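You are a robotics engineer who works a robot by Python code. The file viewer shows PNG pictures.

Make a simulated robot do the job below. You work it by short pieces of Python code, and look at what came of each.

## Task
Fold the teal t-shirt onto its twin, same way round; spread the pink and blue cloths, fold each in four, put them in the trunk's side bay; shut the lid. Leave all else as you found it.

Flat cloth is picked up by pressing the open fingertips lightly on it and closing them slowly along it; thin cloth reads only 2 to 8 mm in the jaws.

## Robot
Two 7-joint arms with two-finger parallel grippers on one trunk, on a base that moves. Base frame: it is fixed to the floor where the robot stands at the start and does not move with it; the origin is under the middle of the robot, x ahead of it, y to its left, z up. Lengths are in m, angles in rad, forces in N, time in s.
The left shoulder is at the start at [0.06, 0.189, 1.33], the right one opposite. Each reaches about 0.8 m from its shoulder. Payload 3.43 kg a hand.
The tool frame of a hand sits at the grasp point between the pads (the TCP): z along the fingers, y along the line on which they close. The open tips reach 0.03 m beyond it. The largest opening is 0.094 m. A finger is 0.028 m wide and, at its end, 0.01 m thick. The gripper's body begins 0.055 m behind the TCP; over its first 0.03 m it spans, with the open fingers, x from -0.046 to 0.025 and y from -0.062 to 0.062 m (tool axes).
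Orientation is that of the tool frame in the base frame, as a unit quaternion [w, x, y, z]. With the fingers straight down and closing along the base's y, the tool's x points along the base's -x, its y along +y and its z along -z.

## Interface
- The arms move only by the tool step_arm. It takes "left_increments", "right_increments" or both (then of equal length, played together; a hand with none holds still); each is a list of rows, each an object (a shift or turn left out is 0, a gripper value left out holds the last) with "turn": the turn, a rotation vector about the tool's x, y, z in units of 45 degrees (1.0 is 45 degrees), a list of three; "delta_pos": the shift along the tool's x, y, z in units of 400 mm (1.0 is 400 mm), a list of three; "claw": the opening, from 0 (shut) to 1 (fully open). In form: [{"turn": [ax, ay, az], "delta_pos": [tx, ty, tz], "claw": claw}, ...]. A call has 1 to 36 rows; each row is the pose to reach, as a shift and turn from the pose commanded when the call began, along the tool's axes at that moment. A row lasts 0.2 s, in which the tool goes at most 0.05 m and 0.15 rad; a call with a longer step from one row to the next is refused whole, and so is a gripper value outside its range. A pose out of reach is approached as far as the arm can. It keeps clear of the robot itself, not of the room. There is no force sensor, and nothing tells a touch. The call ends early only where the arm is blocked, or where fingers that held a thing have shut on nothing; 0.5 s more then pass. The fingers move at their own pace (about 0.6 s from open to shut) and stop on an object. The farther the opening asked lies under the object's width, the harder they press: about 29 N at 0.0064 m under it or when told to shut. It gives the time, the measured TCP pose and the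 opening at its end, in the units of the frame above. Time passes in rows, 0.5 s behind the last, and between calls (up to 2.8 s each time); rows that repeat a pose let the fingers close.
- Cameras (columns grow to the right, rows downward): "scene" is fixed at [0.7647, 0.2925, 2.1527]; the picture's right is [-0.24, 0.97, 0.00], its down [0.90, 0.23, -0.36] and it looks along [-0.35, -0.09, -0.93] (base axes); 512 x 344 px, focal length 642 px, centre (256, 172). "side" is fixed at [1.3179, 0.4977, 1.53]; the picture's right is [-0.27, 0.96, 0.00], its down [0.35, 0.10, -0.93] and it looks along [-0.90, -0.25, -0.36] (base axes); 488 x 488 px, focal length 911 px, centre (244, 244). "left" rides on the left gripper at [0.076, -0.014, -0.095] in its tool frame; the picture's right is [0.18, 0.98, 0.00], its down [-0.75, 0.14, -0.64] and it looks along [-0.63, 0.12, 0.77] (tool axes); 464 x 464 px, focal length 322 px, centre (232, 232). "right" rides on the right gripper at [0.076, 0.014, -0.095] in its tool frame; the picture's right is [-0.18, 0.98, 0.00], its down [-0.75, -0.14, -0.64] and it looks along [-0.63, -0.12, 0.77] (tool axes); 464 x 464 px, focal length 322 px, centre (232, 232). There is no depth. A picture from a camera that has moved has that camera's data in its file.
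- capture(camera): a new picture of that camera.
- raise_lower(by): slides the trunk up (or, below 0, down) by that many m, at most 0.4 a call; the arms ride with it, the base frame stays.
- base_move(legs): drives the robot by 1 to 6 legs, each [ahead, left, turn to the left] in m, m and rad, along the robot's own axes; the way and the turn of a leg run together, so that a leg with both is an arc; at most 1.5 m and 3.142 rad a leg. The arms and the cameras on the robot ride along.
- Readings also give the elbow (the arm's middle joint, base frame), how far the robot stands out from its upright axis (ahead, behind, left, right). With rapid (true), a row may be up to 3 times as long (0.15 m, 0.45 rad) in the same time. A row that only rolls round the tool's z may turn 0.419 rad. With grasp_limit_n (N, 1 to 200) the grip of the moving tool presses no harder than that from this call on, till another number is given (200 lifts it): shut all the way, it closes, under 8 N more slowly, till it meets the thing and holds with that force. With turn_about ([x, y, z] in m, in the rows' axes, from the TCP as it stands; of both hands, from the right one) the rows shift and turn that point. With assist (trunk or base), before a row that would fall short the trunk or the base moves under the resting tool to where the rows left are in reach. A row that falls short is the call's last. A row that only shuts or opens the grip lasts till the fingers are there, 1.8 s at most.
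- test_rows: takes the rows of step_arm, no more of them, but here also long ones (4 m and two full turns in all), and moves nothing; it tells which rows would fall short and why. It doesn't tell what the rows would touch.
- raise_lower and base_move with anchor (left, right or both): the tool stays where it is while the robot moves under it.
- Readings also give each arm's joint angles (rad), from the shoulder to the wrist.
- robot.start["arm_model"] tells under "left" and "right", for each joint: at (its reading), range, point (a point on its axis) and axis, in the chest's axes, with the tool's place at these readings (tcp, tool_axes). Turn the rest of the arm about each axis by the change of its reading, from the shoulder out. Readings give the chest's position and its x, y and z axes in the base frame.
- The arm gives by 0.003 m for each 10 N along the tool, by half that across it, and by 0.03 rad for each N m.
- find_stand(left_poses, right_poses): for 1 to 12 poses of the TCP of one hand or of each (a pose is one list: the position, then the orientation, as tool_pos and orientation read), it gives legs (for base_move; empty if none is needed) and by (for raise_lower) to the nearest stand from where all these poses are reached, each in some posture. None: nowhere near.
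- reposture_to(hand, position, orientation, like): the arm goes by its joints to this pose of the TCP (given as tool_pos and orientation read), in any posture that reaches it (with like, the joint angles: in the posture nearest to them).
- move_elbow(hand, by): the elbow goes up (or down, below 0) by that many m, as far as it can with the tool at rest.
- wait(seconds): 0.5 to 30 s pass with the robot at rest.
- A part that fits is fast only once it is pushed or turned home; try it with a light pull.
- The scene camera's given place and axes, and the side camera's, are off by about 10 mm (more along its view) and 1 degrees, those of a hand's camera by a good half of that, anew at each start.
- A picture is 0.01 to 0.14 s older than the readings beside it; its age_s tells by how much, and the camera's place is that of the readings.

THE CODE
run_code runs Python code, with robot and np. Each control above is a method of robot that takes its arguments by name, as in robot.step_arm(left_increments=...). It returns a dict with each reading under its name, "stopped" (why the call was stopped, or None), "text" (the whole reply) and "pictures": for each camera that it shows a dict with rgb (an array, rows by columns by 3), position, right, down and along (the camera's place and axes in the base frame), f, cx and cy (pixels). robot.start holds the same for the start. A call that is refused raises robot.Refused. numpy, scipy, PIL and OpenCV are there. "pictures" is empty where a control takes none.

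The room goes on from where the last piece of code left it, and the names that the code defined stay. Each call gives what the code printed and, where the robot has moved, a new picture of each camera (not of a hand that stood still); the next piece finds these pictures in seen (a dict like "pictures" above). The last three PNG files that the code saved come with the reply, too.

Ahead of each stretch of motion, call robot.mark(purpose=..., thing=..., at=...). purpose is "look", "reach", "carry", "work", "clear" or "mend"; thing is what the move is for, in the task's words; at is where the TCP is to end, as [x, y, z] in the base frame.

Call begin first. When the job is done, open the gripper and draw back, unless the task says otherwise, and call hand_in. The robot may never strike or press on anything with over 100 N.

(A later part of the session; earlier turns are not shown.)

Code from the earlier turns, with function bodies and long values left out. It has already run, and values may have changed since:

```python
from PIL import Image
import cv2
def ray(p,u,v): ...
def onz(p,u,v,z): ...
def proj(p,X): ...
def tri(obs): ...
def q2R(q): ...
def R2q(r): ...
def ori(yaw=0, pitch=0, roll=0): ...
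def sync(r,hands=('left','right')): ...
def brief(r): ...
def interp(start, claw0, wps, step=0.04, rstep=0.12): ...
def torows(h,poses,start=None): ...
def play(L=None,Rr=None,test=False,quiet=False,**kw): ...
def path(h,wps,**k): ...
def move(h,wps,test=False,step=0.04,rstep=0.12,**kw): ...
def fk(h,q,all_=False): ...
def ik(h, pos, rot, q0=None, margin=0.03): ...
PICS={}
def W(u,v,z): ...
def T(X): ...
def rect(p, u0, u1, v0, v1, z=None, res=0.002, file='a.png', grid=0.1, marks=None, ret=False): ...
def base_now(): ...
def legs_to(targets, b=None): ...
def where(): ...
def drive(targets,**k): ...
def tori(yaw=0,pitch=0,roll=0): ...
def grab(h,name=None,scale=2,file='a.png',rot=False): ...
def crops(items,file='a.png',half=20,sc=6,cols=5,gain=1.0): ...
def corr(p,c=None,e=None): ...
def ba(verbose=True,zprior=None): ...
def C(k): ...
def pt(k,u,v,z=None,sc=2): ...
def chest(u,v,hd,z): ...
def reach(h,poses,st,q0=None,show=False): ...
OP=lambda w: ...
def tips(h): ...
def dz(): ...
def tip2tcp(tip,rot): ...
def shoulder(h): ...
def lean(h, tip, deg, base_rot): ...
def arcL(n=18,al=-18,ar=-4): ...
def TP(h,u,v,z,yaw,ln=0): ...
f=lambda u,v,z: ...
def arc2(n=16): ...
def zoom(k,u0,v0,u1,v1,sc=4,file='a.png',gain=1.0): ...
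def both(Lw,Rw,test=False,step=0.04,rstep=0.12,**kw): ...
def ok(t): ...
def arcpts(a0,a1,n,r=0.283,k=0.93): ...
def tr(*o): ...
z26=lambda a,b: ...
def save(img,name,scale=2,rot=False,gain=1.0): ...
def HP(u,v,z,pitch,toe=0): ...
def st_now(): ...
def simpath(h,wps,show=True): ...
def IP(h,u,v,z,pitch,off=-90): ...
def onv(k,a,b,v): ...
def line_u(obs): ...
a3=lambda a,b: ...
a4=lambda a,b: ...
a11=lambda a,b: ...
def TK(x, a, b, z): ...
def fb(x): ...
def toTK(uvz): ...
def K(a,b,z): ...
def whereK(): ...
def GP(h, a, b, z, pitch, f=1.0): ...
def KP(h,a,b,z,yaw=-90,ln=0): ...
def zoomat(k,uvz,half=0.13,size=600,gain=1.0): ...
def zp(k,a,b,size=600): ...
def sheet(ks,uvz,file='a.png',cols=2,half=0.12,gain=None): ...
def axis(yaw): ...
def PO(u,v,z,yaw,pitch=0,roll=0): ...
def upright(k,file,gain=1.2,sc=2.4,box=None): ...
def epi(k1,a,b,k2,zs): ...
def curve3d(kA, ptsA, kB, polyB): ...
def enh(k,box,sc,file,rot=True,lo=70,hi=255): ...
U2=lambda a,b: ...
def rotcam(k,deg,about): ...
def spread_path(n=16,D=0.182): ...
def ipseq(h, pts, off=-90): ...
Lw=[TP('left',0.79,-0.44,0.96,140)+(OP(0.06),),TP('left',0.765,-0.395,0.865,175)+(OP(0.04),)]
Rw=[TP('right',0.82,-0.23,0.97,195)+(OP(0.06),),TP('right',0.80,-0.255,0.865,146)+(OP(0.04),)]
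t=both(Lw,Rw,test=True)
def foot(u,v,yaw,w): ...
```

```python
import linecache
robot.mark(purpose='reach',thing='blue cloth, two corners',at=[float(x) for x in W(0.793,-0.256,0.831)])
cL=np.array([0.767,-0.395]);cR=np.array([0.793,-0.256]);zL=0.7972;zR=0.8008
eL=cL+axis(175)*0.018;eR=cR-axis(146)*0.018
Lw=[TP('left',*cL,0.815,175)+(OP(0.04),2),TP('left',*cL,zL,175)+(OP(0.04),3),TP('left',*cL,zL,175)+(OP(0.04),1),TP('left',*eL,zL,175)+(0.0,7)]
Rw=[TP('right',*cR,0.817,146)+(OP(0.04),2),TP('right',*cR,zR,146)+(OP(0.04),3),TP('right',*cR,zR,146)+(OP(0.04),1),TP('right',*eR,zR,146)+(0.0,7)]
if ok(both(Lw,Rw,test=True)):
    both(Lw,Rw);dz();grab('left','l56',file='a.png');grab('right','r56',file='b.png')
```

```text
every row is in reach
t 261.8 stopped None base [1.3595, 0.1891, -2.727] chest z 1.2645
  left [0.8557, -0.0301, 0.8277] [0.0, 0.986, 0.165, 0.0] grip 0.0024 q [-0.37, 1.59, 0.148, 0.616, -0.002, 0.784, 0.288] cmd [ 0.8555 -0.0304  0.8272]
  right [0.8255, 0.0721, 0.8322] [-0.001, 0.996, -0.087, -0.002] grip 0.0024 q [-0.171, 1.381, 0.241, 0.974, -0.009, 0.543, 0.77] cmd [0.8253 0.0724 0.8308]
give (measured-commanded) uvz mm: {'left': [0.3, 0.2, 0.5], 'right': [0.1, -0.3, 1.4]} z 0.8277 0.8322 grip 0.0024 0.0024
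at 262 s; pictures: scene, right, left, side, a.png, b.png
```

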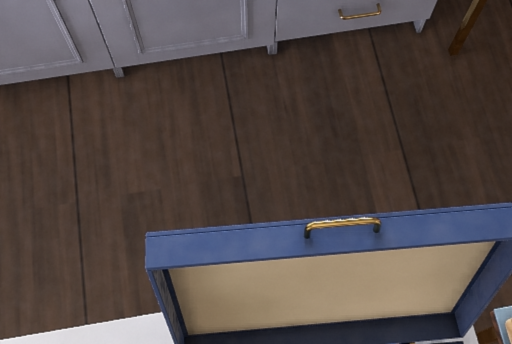

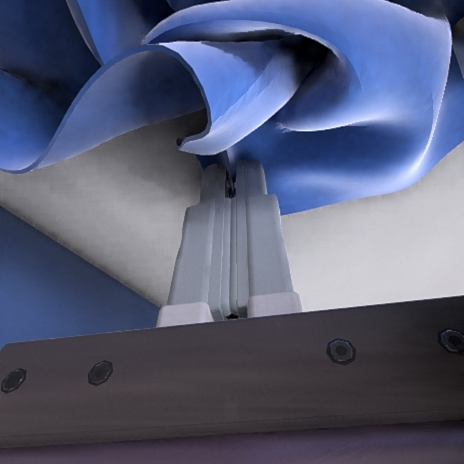

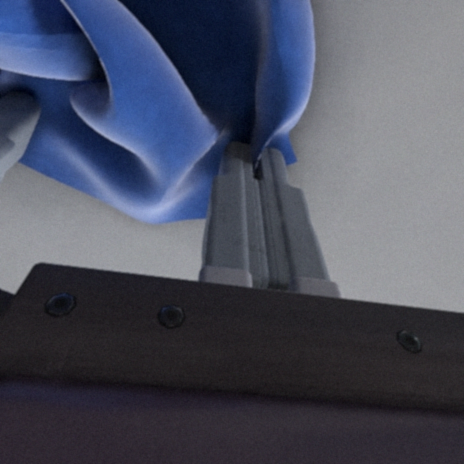

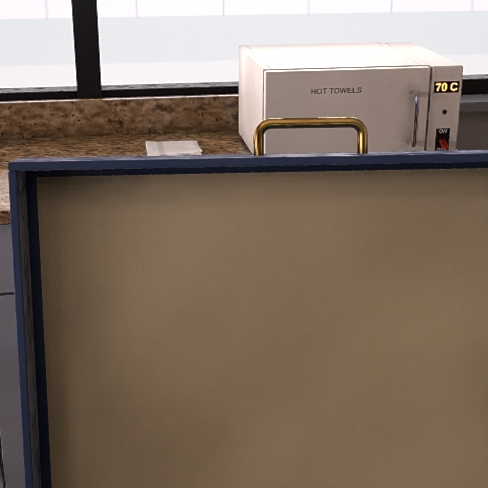

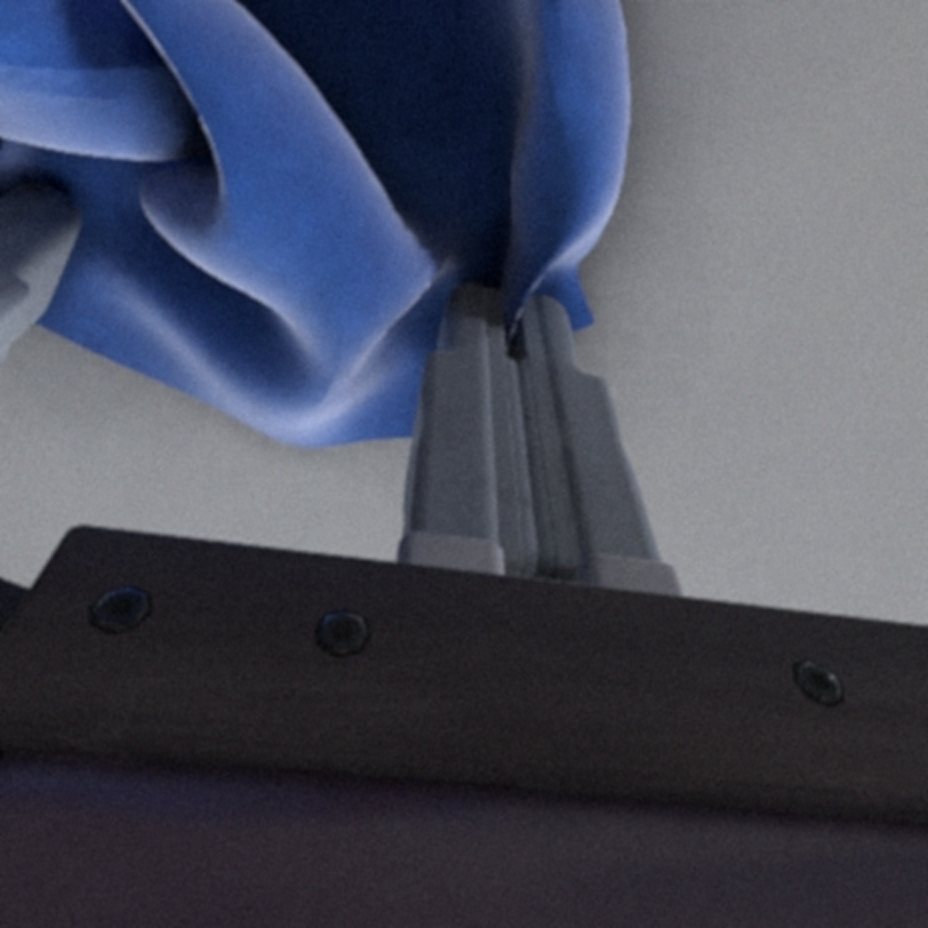

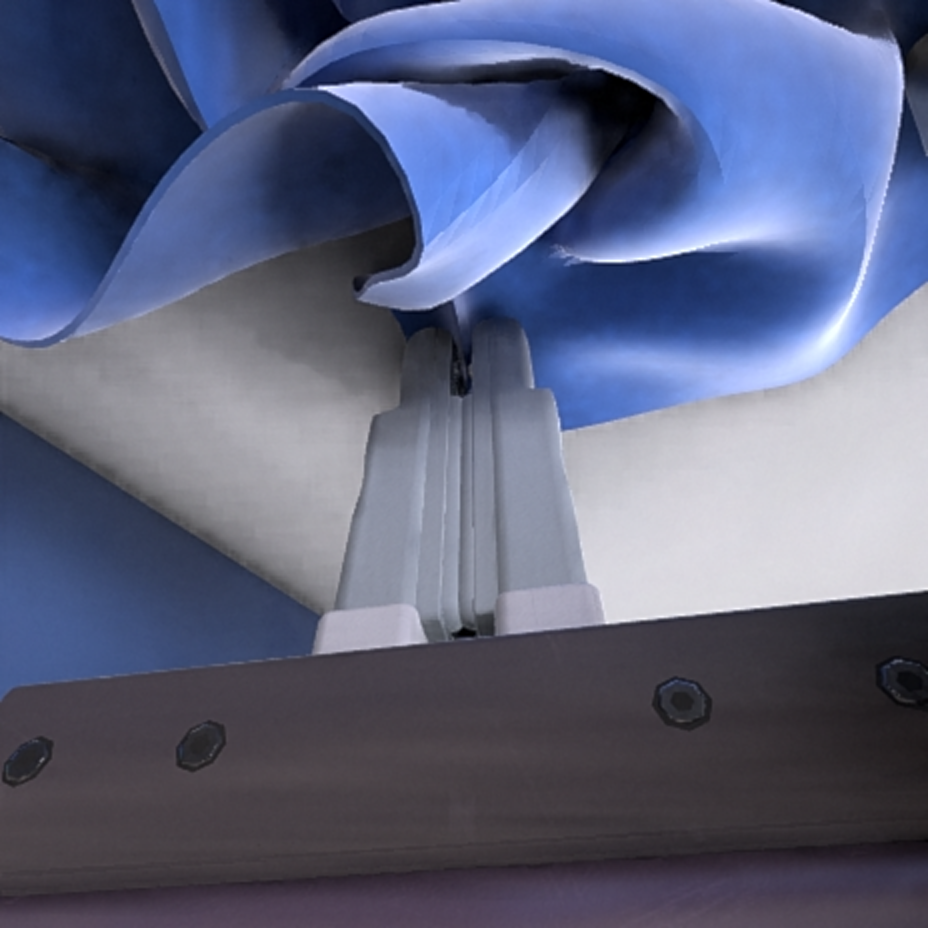

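```python
robot.mark(purpose='work',thing='blue cloth: lift and open it between the hands',at=[float(x) for x in W(0.98,-0.38,1.12)])
Lw=[TP('left',0.785,-0.392,0.88,177)+(0.0,3),TP('left',0.87,-0.45,1.02,180)+(0.0,5),TP('left',0.98,-0.518,1.09,180)+(0.0,5)]
Rw=[TP('right',0.795,-0.275,0.883,160)+(0.0,3),TP('right',0.87,-0.322,1.023,178)+(0.0,5),TP('right',0.98,-0.38,1.093,180)+(0.0,5)]
if ok(both(Lw,Rw,test=True)):
    both(Lw,Rw);dz();grab('left','l57',file='a.png');grab('right','r57',file='b.png')
```

```text
every row is in reach
t 264.8 stopped None base [1.3595, 0.1891, -2.727] chest z 1.2647
  left [1.1071, -0.0711, 1.1204] [-0.008, 0.979, 0.205, -0.003] grip 0.0024 q [-0.176, 0.002, 0.557, 2.042, 0.028, 0.538, 0.15] cmd [ 1.1061 -0.0727  1.12  ]
  right [1.0538, 0.0492, 1.1247] [0.007, 0.978, 0.21, -0.005] grip 0.0024 q [-0.604, 0.222, 0.377, 1.934, 0.009, 0.593, 0.588] cmd [1.0497 0.0533 1.123 ]
give (measured-commanded) uvz mm: {'left': [1.6, 1.0, 0.4], 'right': [2.0, -5.4, 1.7]} z 1.1204 1.1247 grip 0.0024 0.0024
at 266 s; pictures: scene, right, left, side, a.png, b.png
```

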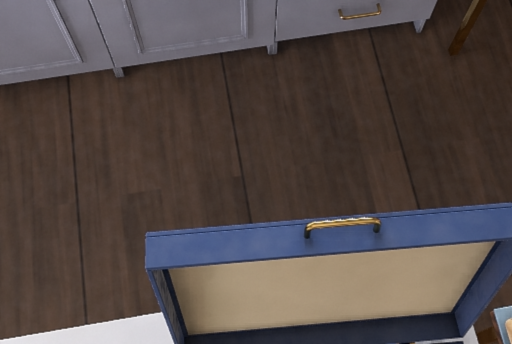

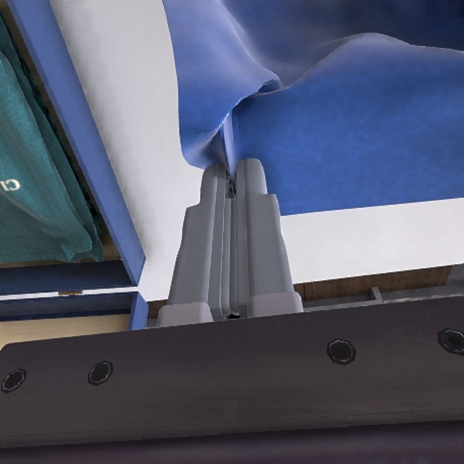

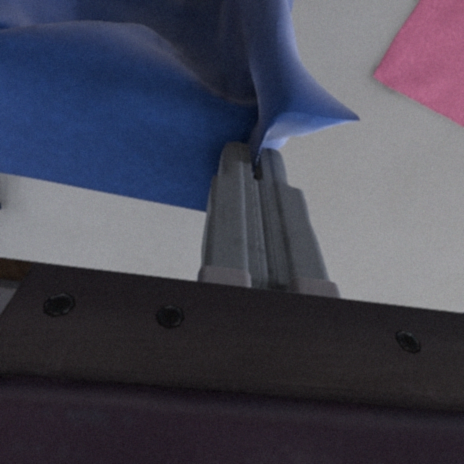

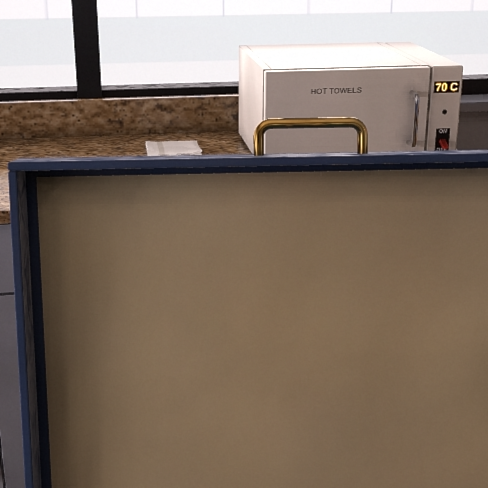

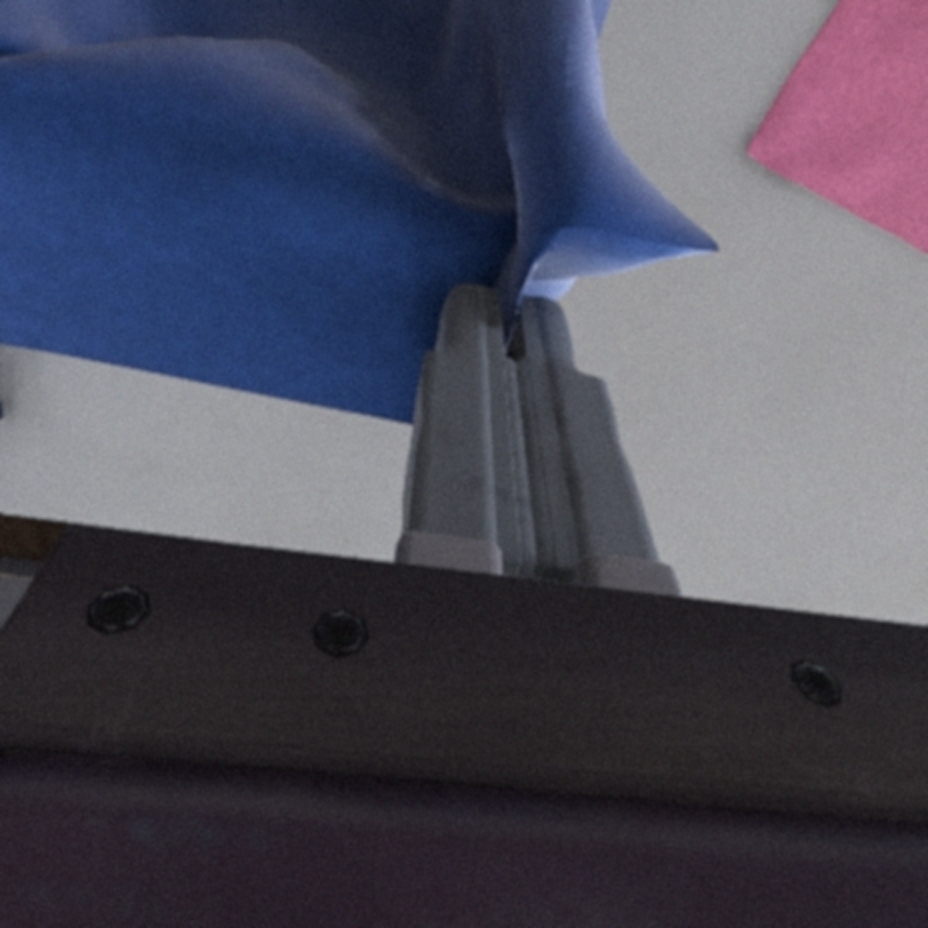

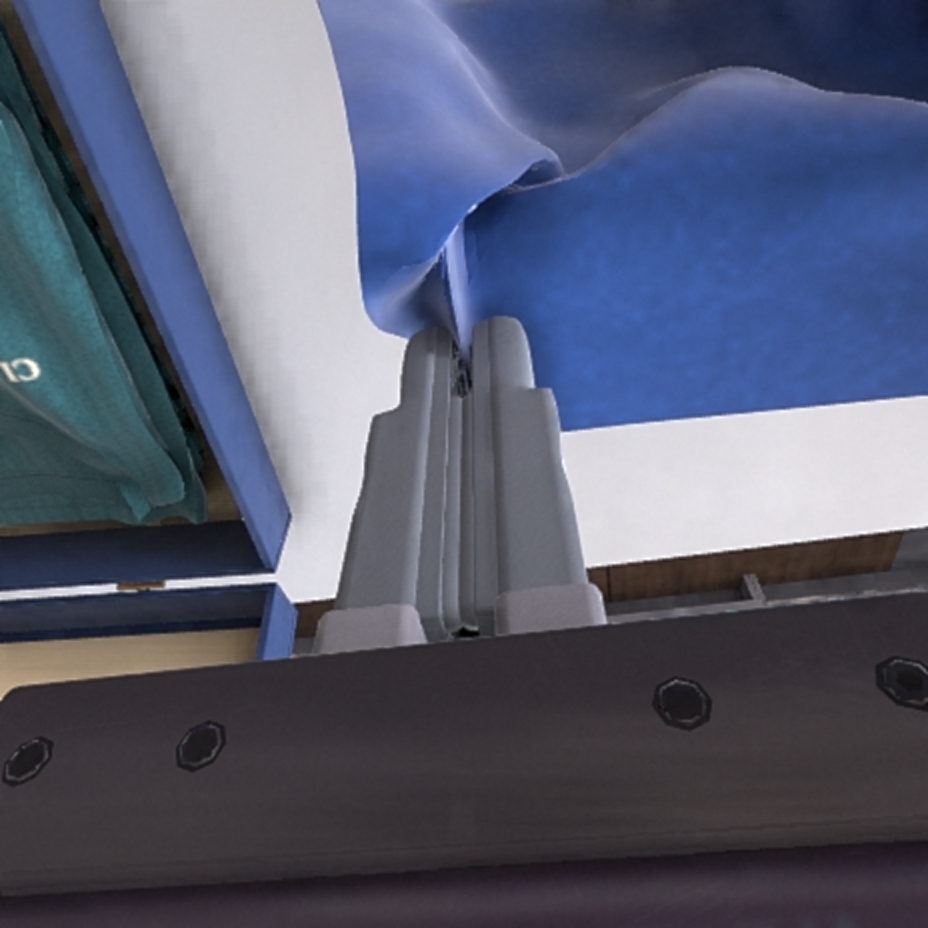

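```python
robot.mark(purpose='work',thing='blue cloth: spread it on the table',at=[float(x) for x in W(0.77,-0.39,0.835)])
vL=-0.514;vR=-0.389
seq=[(0.995,1.06),(0.995,1.025),(0.945,0.98),(0.875,0.91),(0.815,0.845),(0.782,0.813),(0.77,0.806)]
Lw=[TP('left',u,vL,z-0.003,180)+(0.0,2) for u,z in seq];Rw=[TP('right',u,vR,z,180)+(0.0,2) for u,z in seq]
if ok(both(Lw,Rw,test=True)):
    both(Lw,Rw,step=0.028);dz();grab('left','l58',file='a.png');grab('right','r58',file='b.png')
```

```text
every row is in reach
t 269.9 stopped None base [1.3595, 0.1891, -2.727] chest z 1.2644
  left [0.9131, -0.1555, 0.8324] [-0.001, 0.978, 0.208, 0.001] grip 0.0024 q [-0.108, 1.36, 0.349, 0.827, 0.002, 0.604, 0.11] cmd [ 0.9128 -0.1548  0.833 ]
  right [0.8614, -0.0422, 0.8364] [-0.002, 0.978, 0.209, 0.0] grip 0.0024 q [-0.389, 1.581, 0.101, 0.675, -0.005, 0.78, 0.389] cmd [ 0.8617 -0.0407  0.836 ]
give (measured-commanded) uvz mm: {'left': [0.0, -0.8, -0.6], 'right': [-0.9, -1.3, 0.4]} z 0.8324 0.8364 grip 0.0024 0.0024
at 270 s; pictures: scene, right, left, side, a.png, b.png
```

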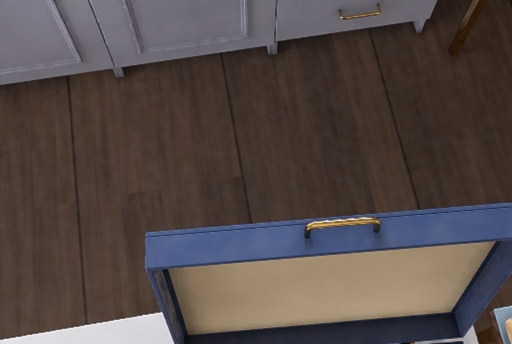

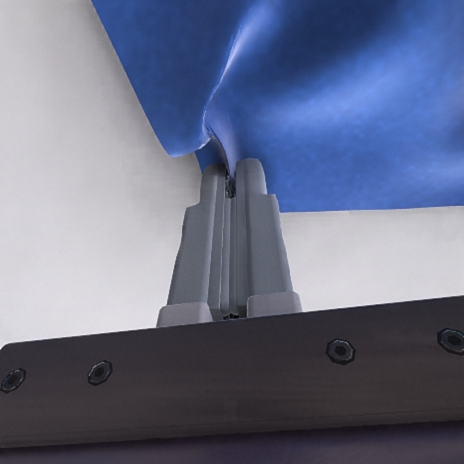

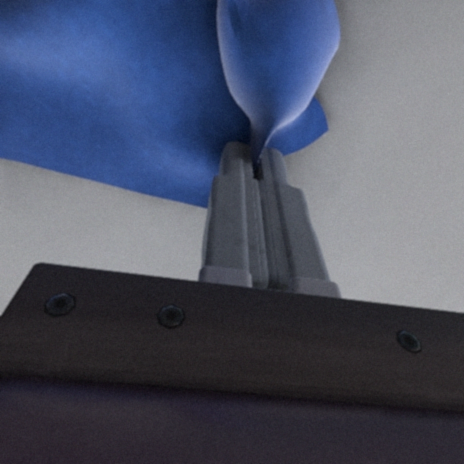

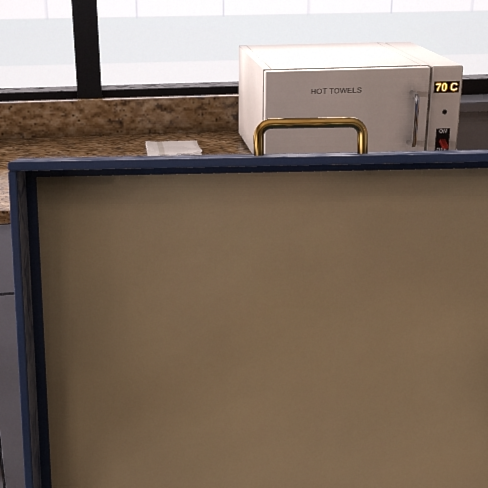

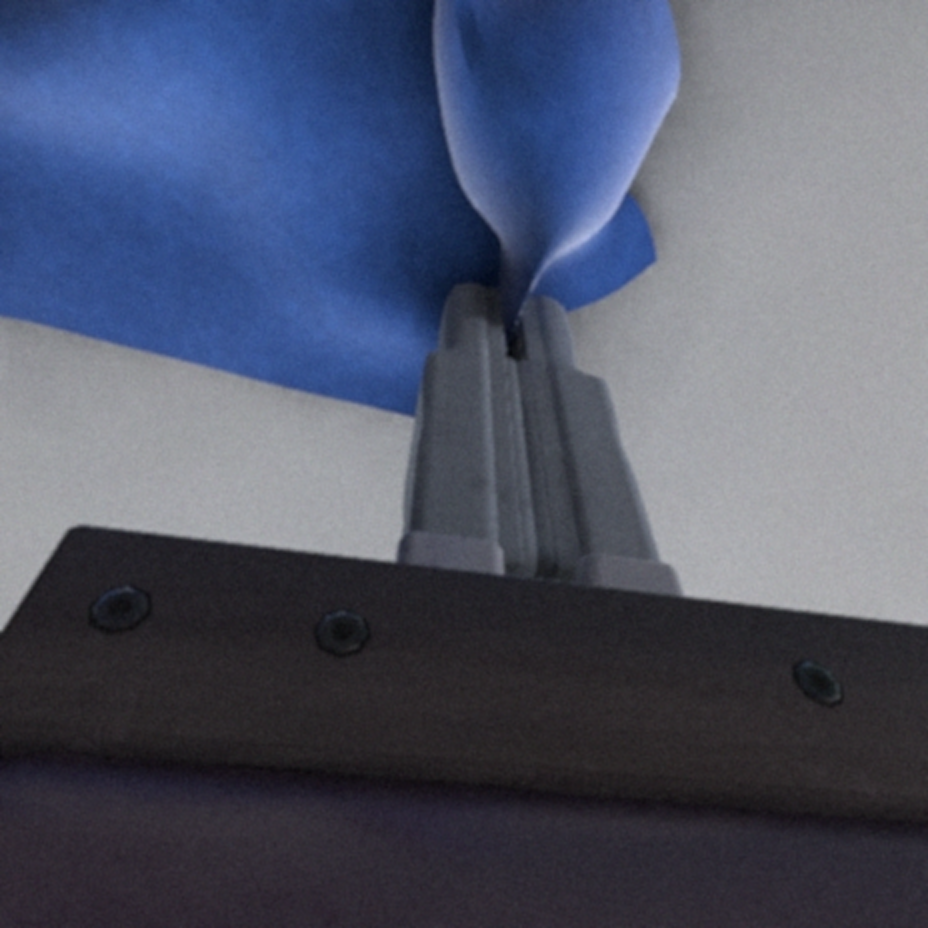

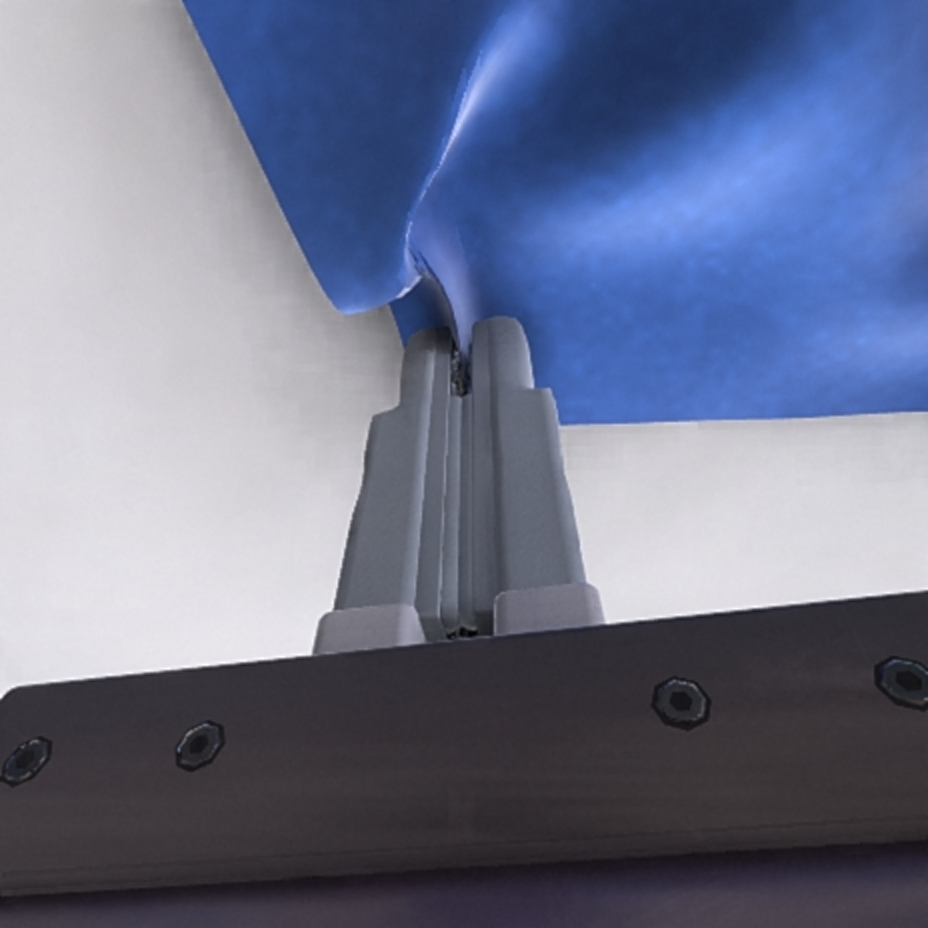

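```python
robot.mark(purpose='work',thing='blue cloth: draw the corners flat',at=[float(x) for x in W(0.77,-0.367,0.831)])
Lw=[TP('left',0.77,vL,0.7968,180)+(0.0,2),TP('left',0.77,vL-0.023,0.7968,180)+(OP(0.046),7)]
Rw=[TP('right',0.77,vR,0.8005,180)+(0.0,2),TP('right',0.77,vR+0.023,0.8005,180)+(OP(0.046),7)]
both(Lw,Rw,quiet=True);dz();grab('left','l59',file='a.png');grab('right','r59',file='b.png')
```

```text
give (measured-commanded) uvz mm: {'left': [0.4, -0.6, -0.1], 'right': [-1.4, -2.7, 2.1]} z 0.8267 0.8326 grip 0.0456 0.046
at 272 s; pictures: scene, right, left, side, a.png, b.png
```

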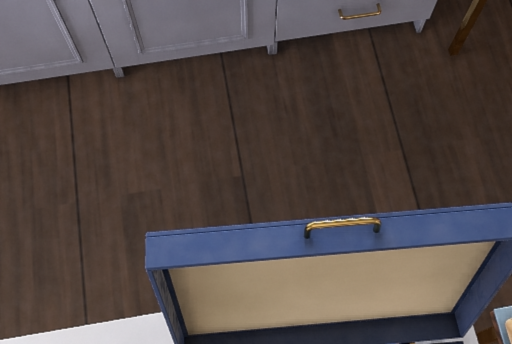

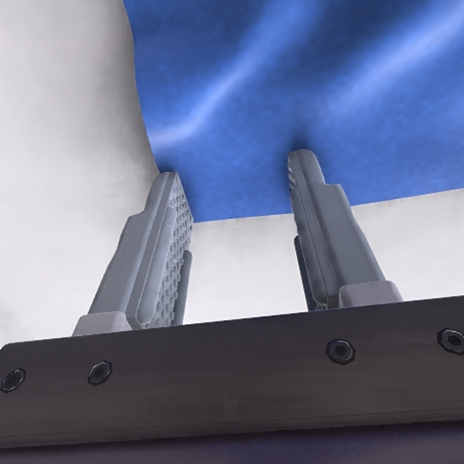

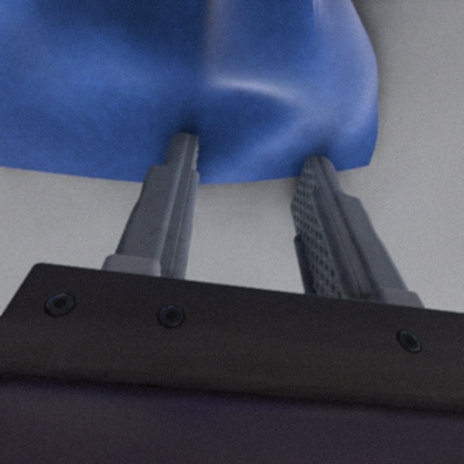

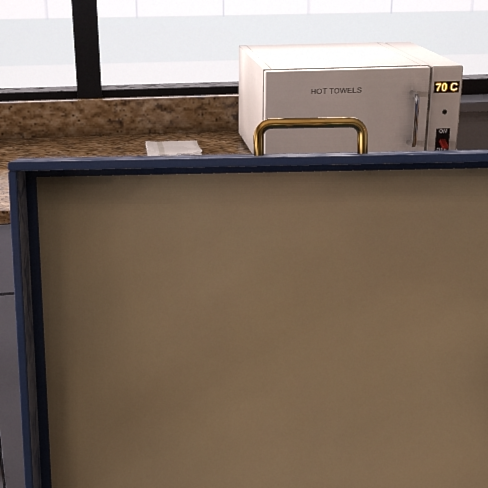

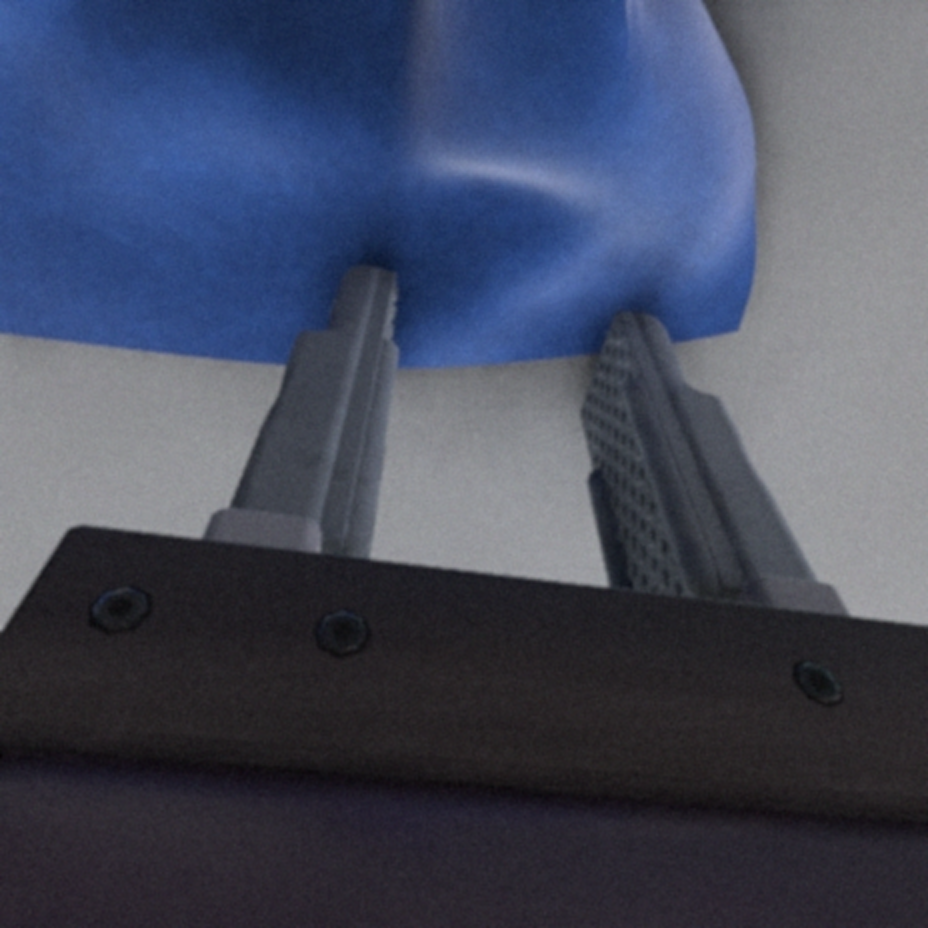

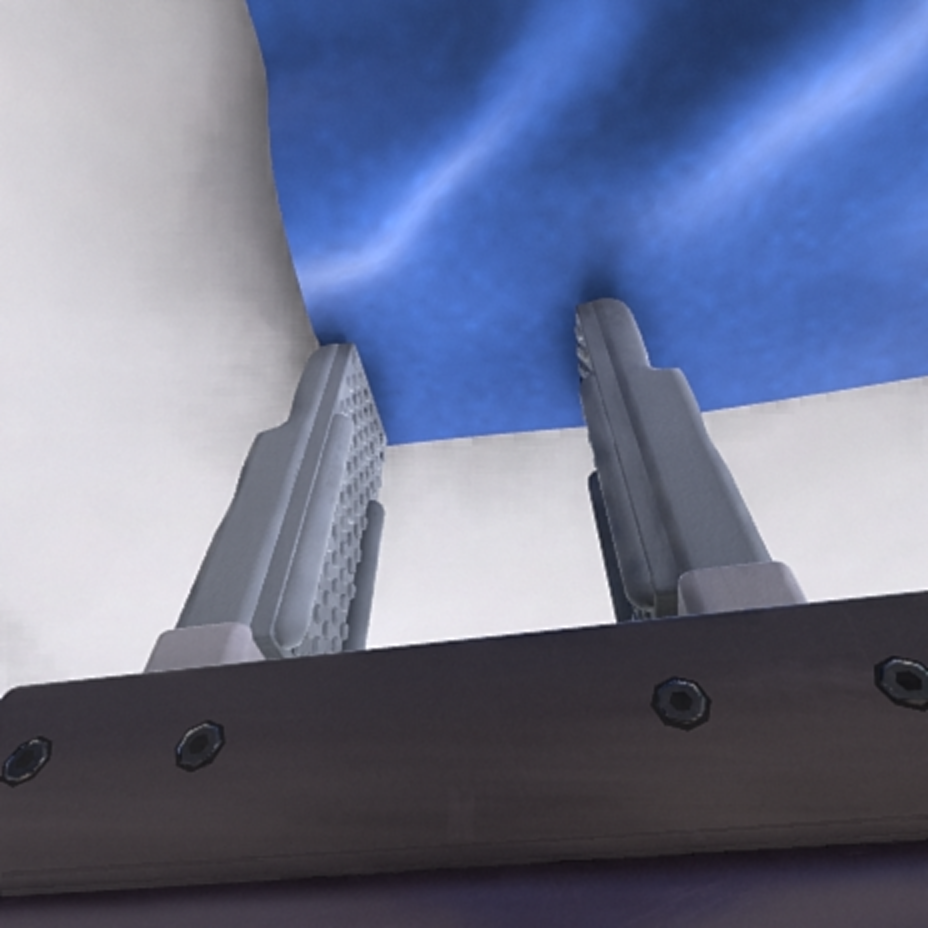

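```python
robot.mark(purpose='clear',thing='blue cloth',at=[float(x) for x in W(0.99,-0.52,1.04)])
Lw=[TP('left',0.77,vL-0.023,0.812,180)+(None,2),TP('left',0.80,-0.54,0.88,180)+(OP(0.04),),TP('left',0.99,-0.53,1.01,180)+(OP(0.04),)]
Rw=[TP('right',0.77,vR+0.023,0.815,180)+(None,2),TP('right',0.78,-0.36,0.88,190)+(OP(0.04),),TP('right',0.84,-0.35,1.0,250)+(OP(0.04),)]
if ok(both(Lw,Rw,test=True)):
    both(Lw,Rw,rstep=0.14);grab('left','l60',file=None);grab('right','r60',file='c.png')
    rect(C('l60'),0.68,1.08,-0.68,-0.25,z=0.80,res=0.0005,grid=0.05,file='a.png');rect(C('r60'),0.68,1.08,-0.68,-0.25,z=0.80,res=0.0005,grid=0.05,file='b.png')
```

```text
every row is in reach
t 275.7 stopped None base [1.3595, 0.1891, -2.727] chest z 1.2643
  left [1.1209, -0.0799, 1.0406] [-0.001, 0.978, 0.209, 0.001] grip 0.0396 q [-0.143, 0.14, 0.73, 2.005, 0.003, 0.269, 0.145] cmd [ 1.1201 -0.0796  1.04  ]
  right [0.911, 0.0235, 1.0306] [-0.001, 0.682, 0.731, -0.002] grip 0.0404 q [-0.367, 0.698, 0.363, 1.443, -0.003, 0.63, -0.857] cmd [0.9097 0.0235 1.03  ]
at 276 s; pictures: scene, right, left, side, c.png, a.png, b.png
```

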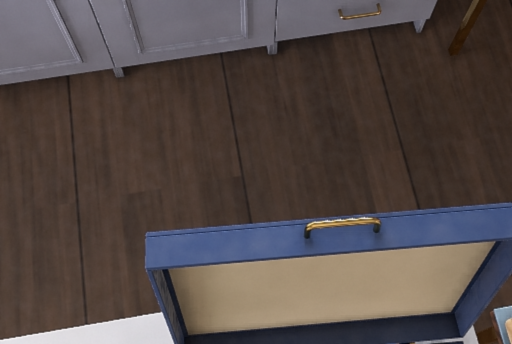

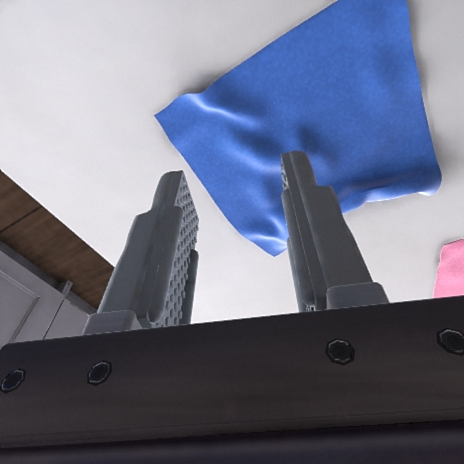

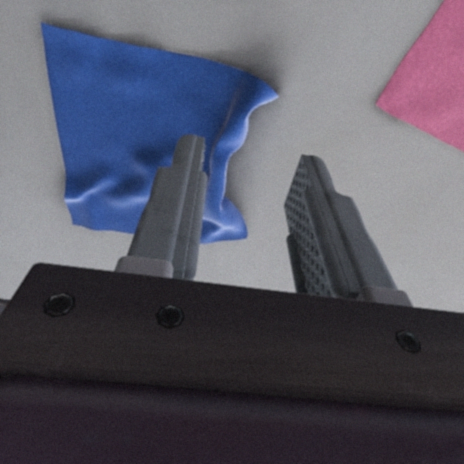

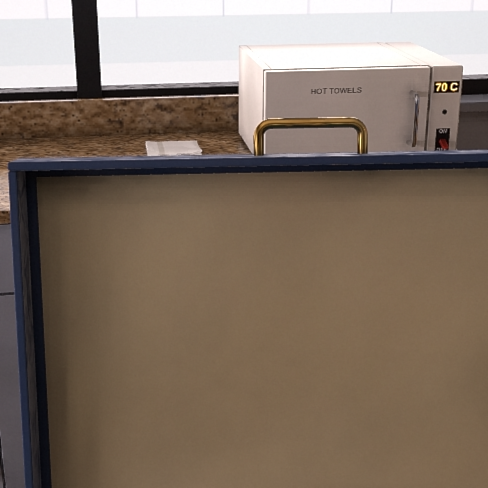

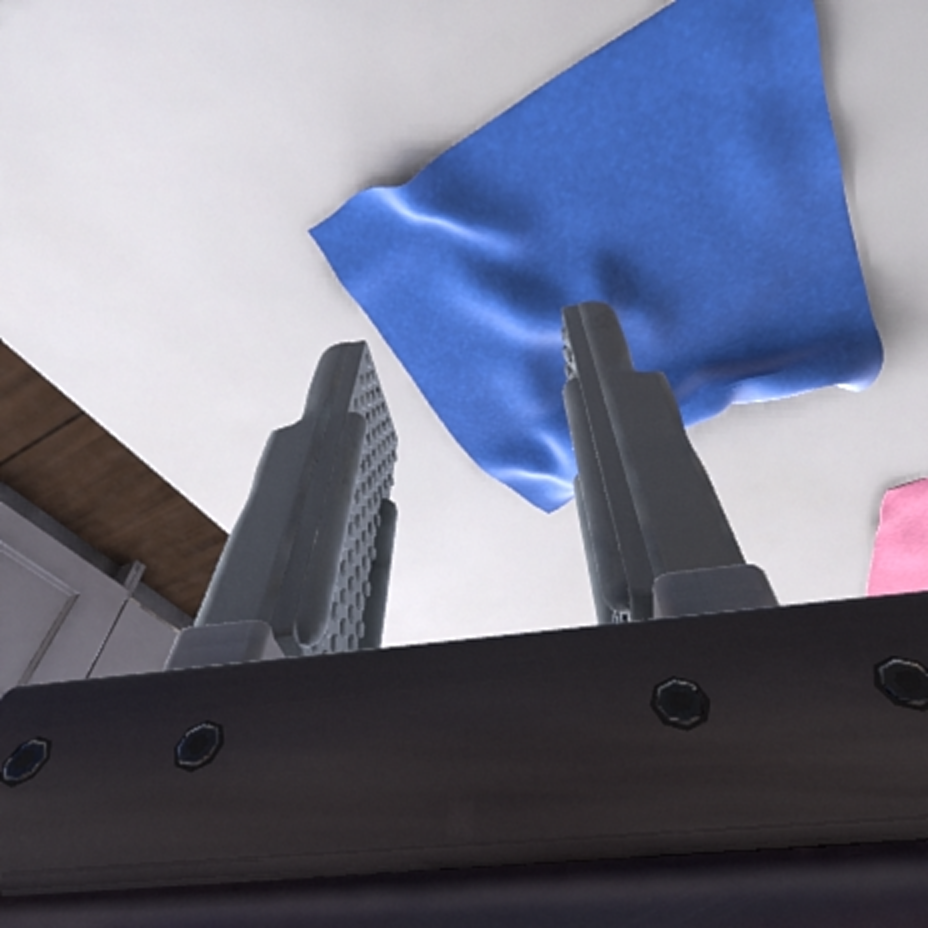

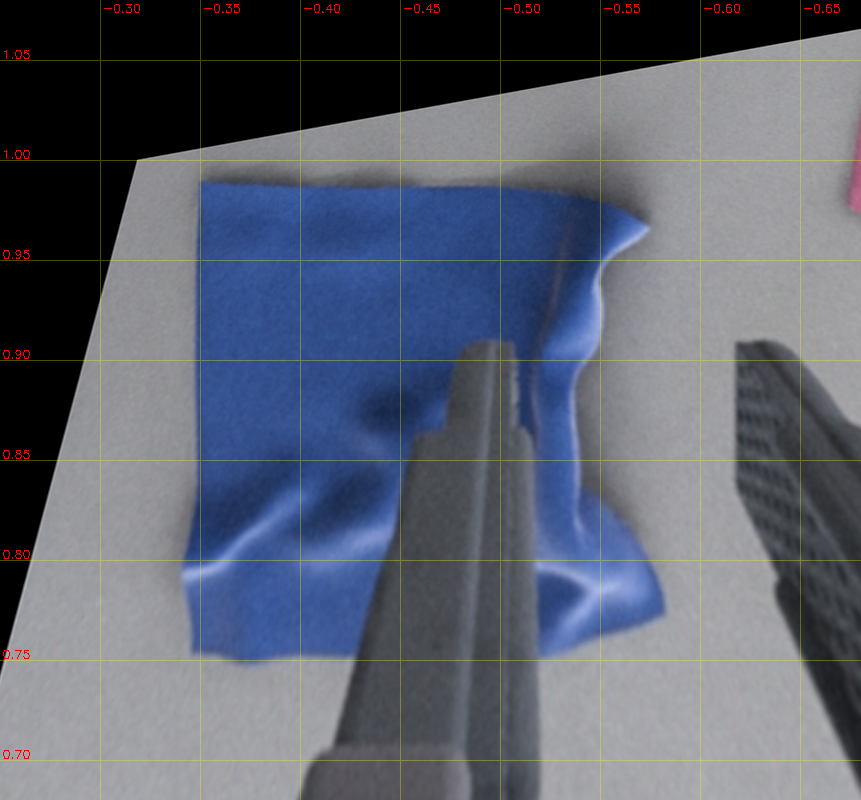

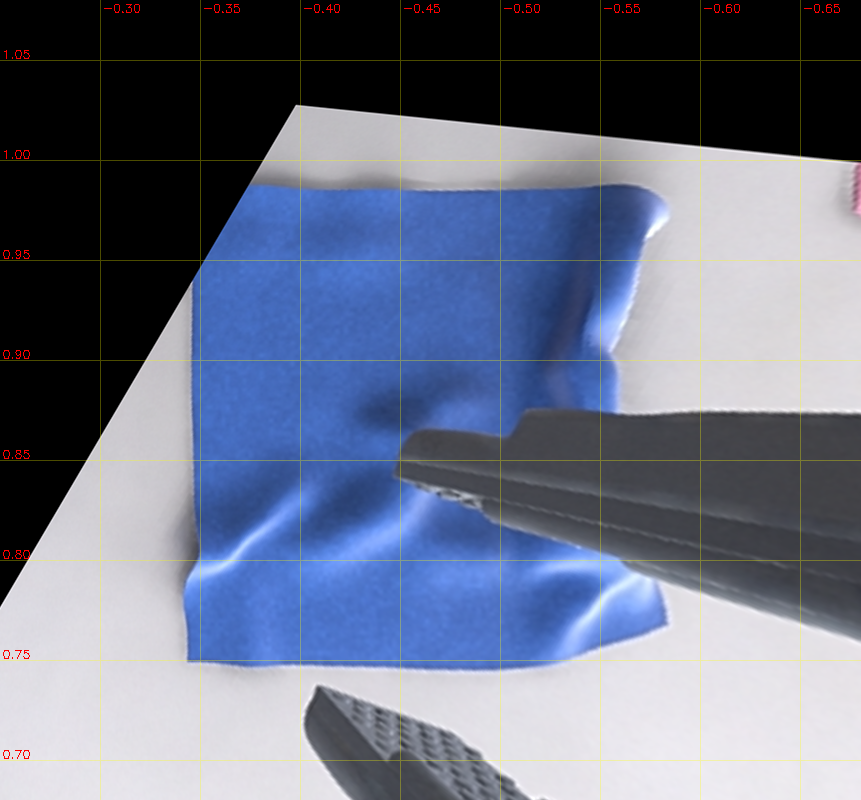

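```python
def crop(k,x0,x1,y0,y1,sc,file,gain=1.0):
    im=PICS[k]['rgb'][y0:y1,x0:x1].astype(np.float32)*gain
    im=cv2.resize(np.clip(im,0,255).astype(np.uint8),None,fx=sc,fy=sc,interpolation=cv2.INTER_CUBIC)
    Image.fromarray(im).save(file)
crop('l60',170,310,40,260,5,'a.png',1.5);crop('r60',320,464,130,240,7,'b.png',1.0)
```

```text
at 276 s; pictures: a.png, b.png
```

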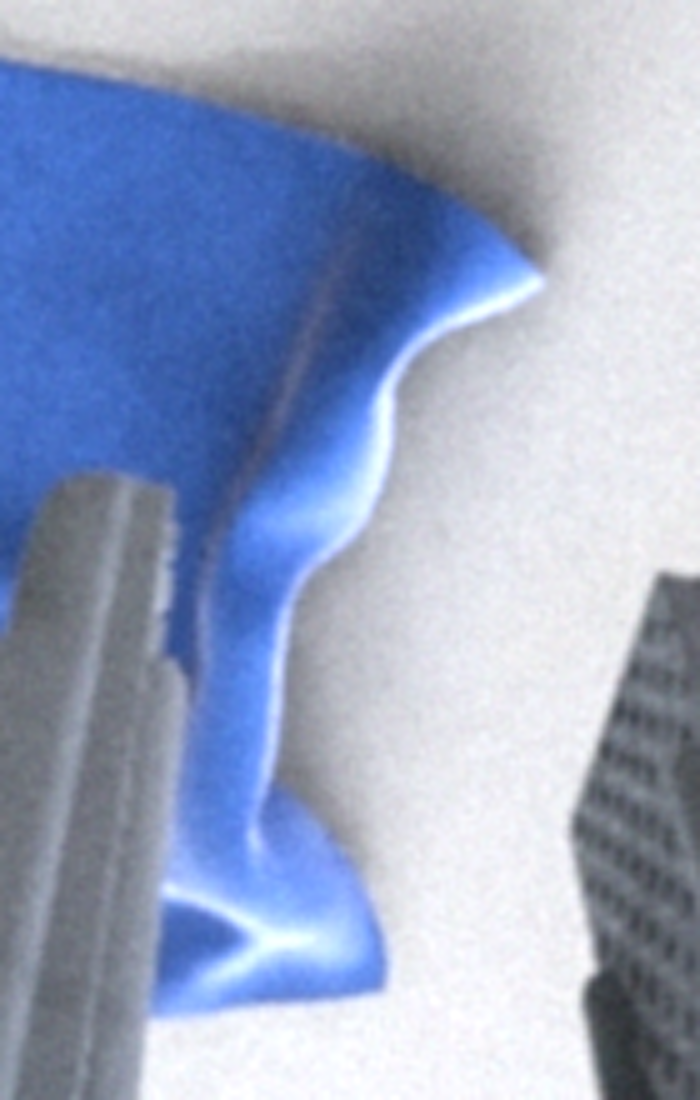

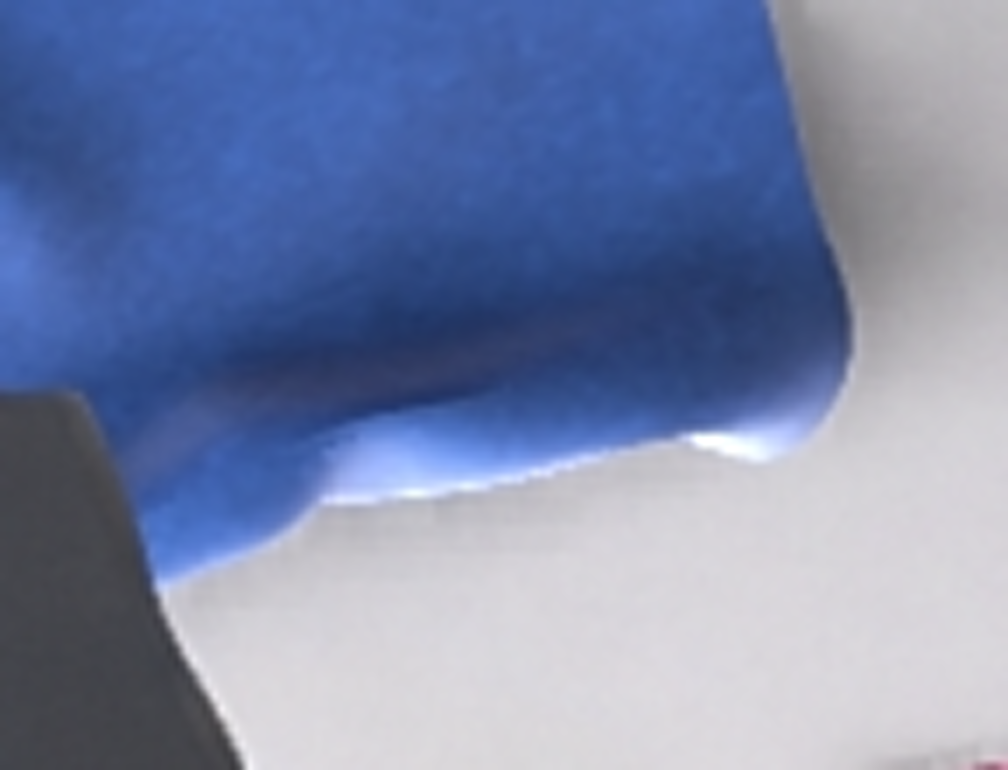

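```python
robot.mark(purpose='mend',thing='blue cloth: rolled-under edge',at=[float(x) for x in W(0.972,-0.552,0.827)])
Lw=[TP('left',0.972,-0.545,0.835,180)+(OP(0.03),),TP('left',0.972,-0.552,0.807,180)+(OP(0.03),3),TP('left',0.972,-0.554,0.7975,180)+(OP(0.03),2)]
if ok(move('left',Lw,test=True)):
    move('left',Lw,quiet=True);dz();grab('left','l61',file='a.png');grab('right','r61',file=None)
    rect(C('l61'),0.90,1.04,-0.63,-0.48,z=0.80,res=0.00025,grid=0.02,marks=tips('left'),file='b.png');crop('r61',320,464,110,260,6,'c.png')
```

```text
every row is in reach
give (measured-commanded) uvz mm: {'left': [1.0, -0.4, 0.6], 'right': [1.1, -0.6, 0.6]} z 0.8281 1.0306 grip 0.0288 0.0404
at 278 s; pictures: scene, left, side, a.png, b.png, c.png
```

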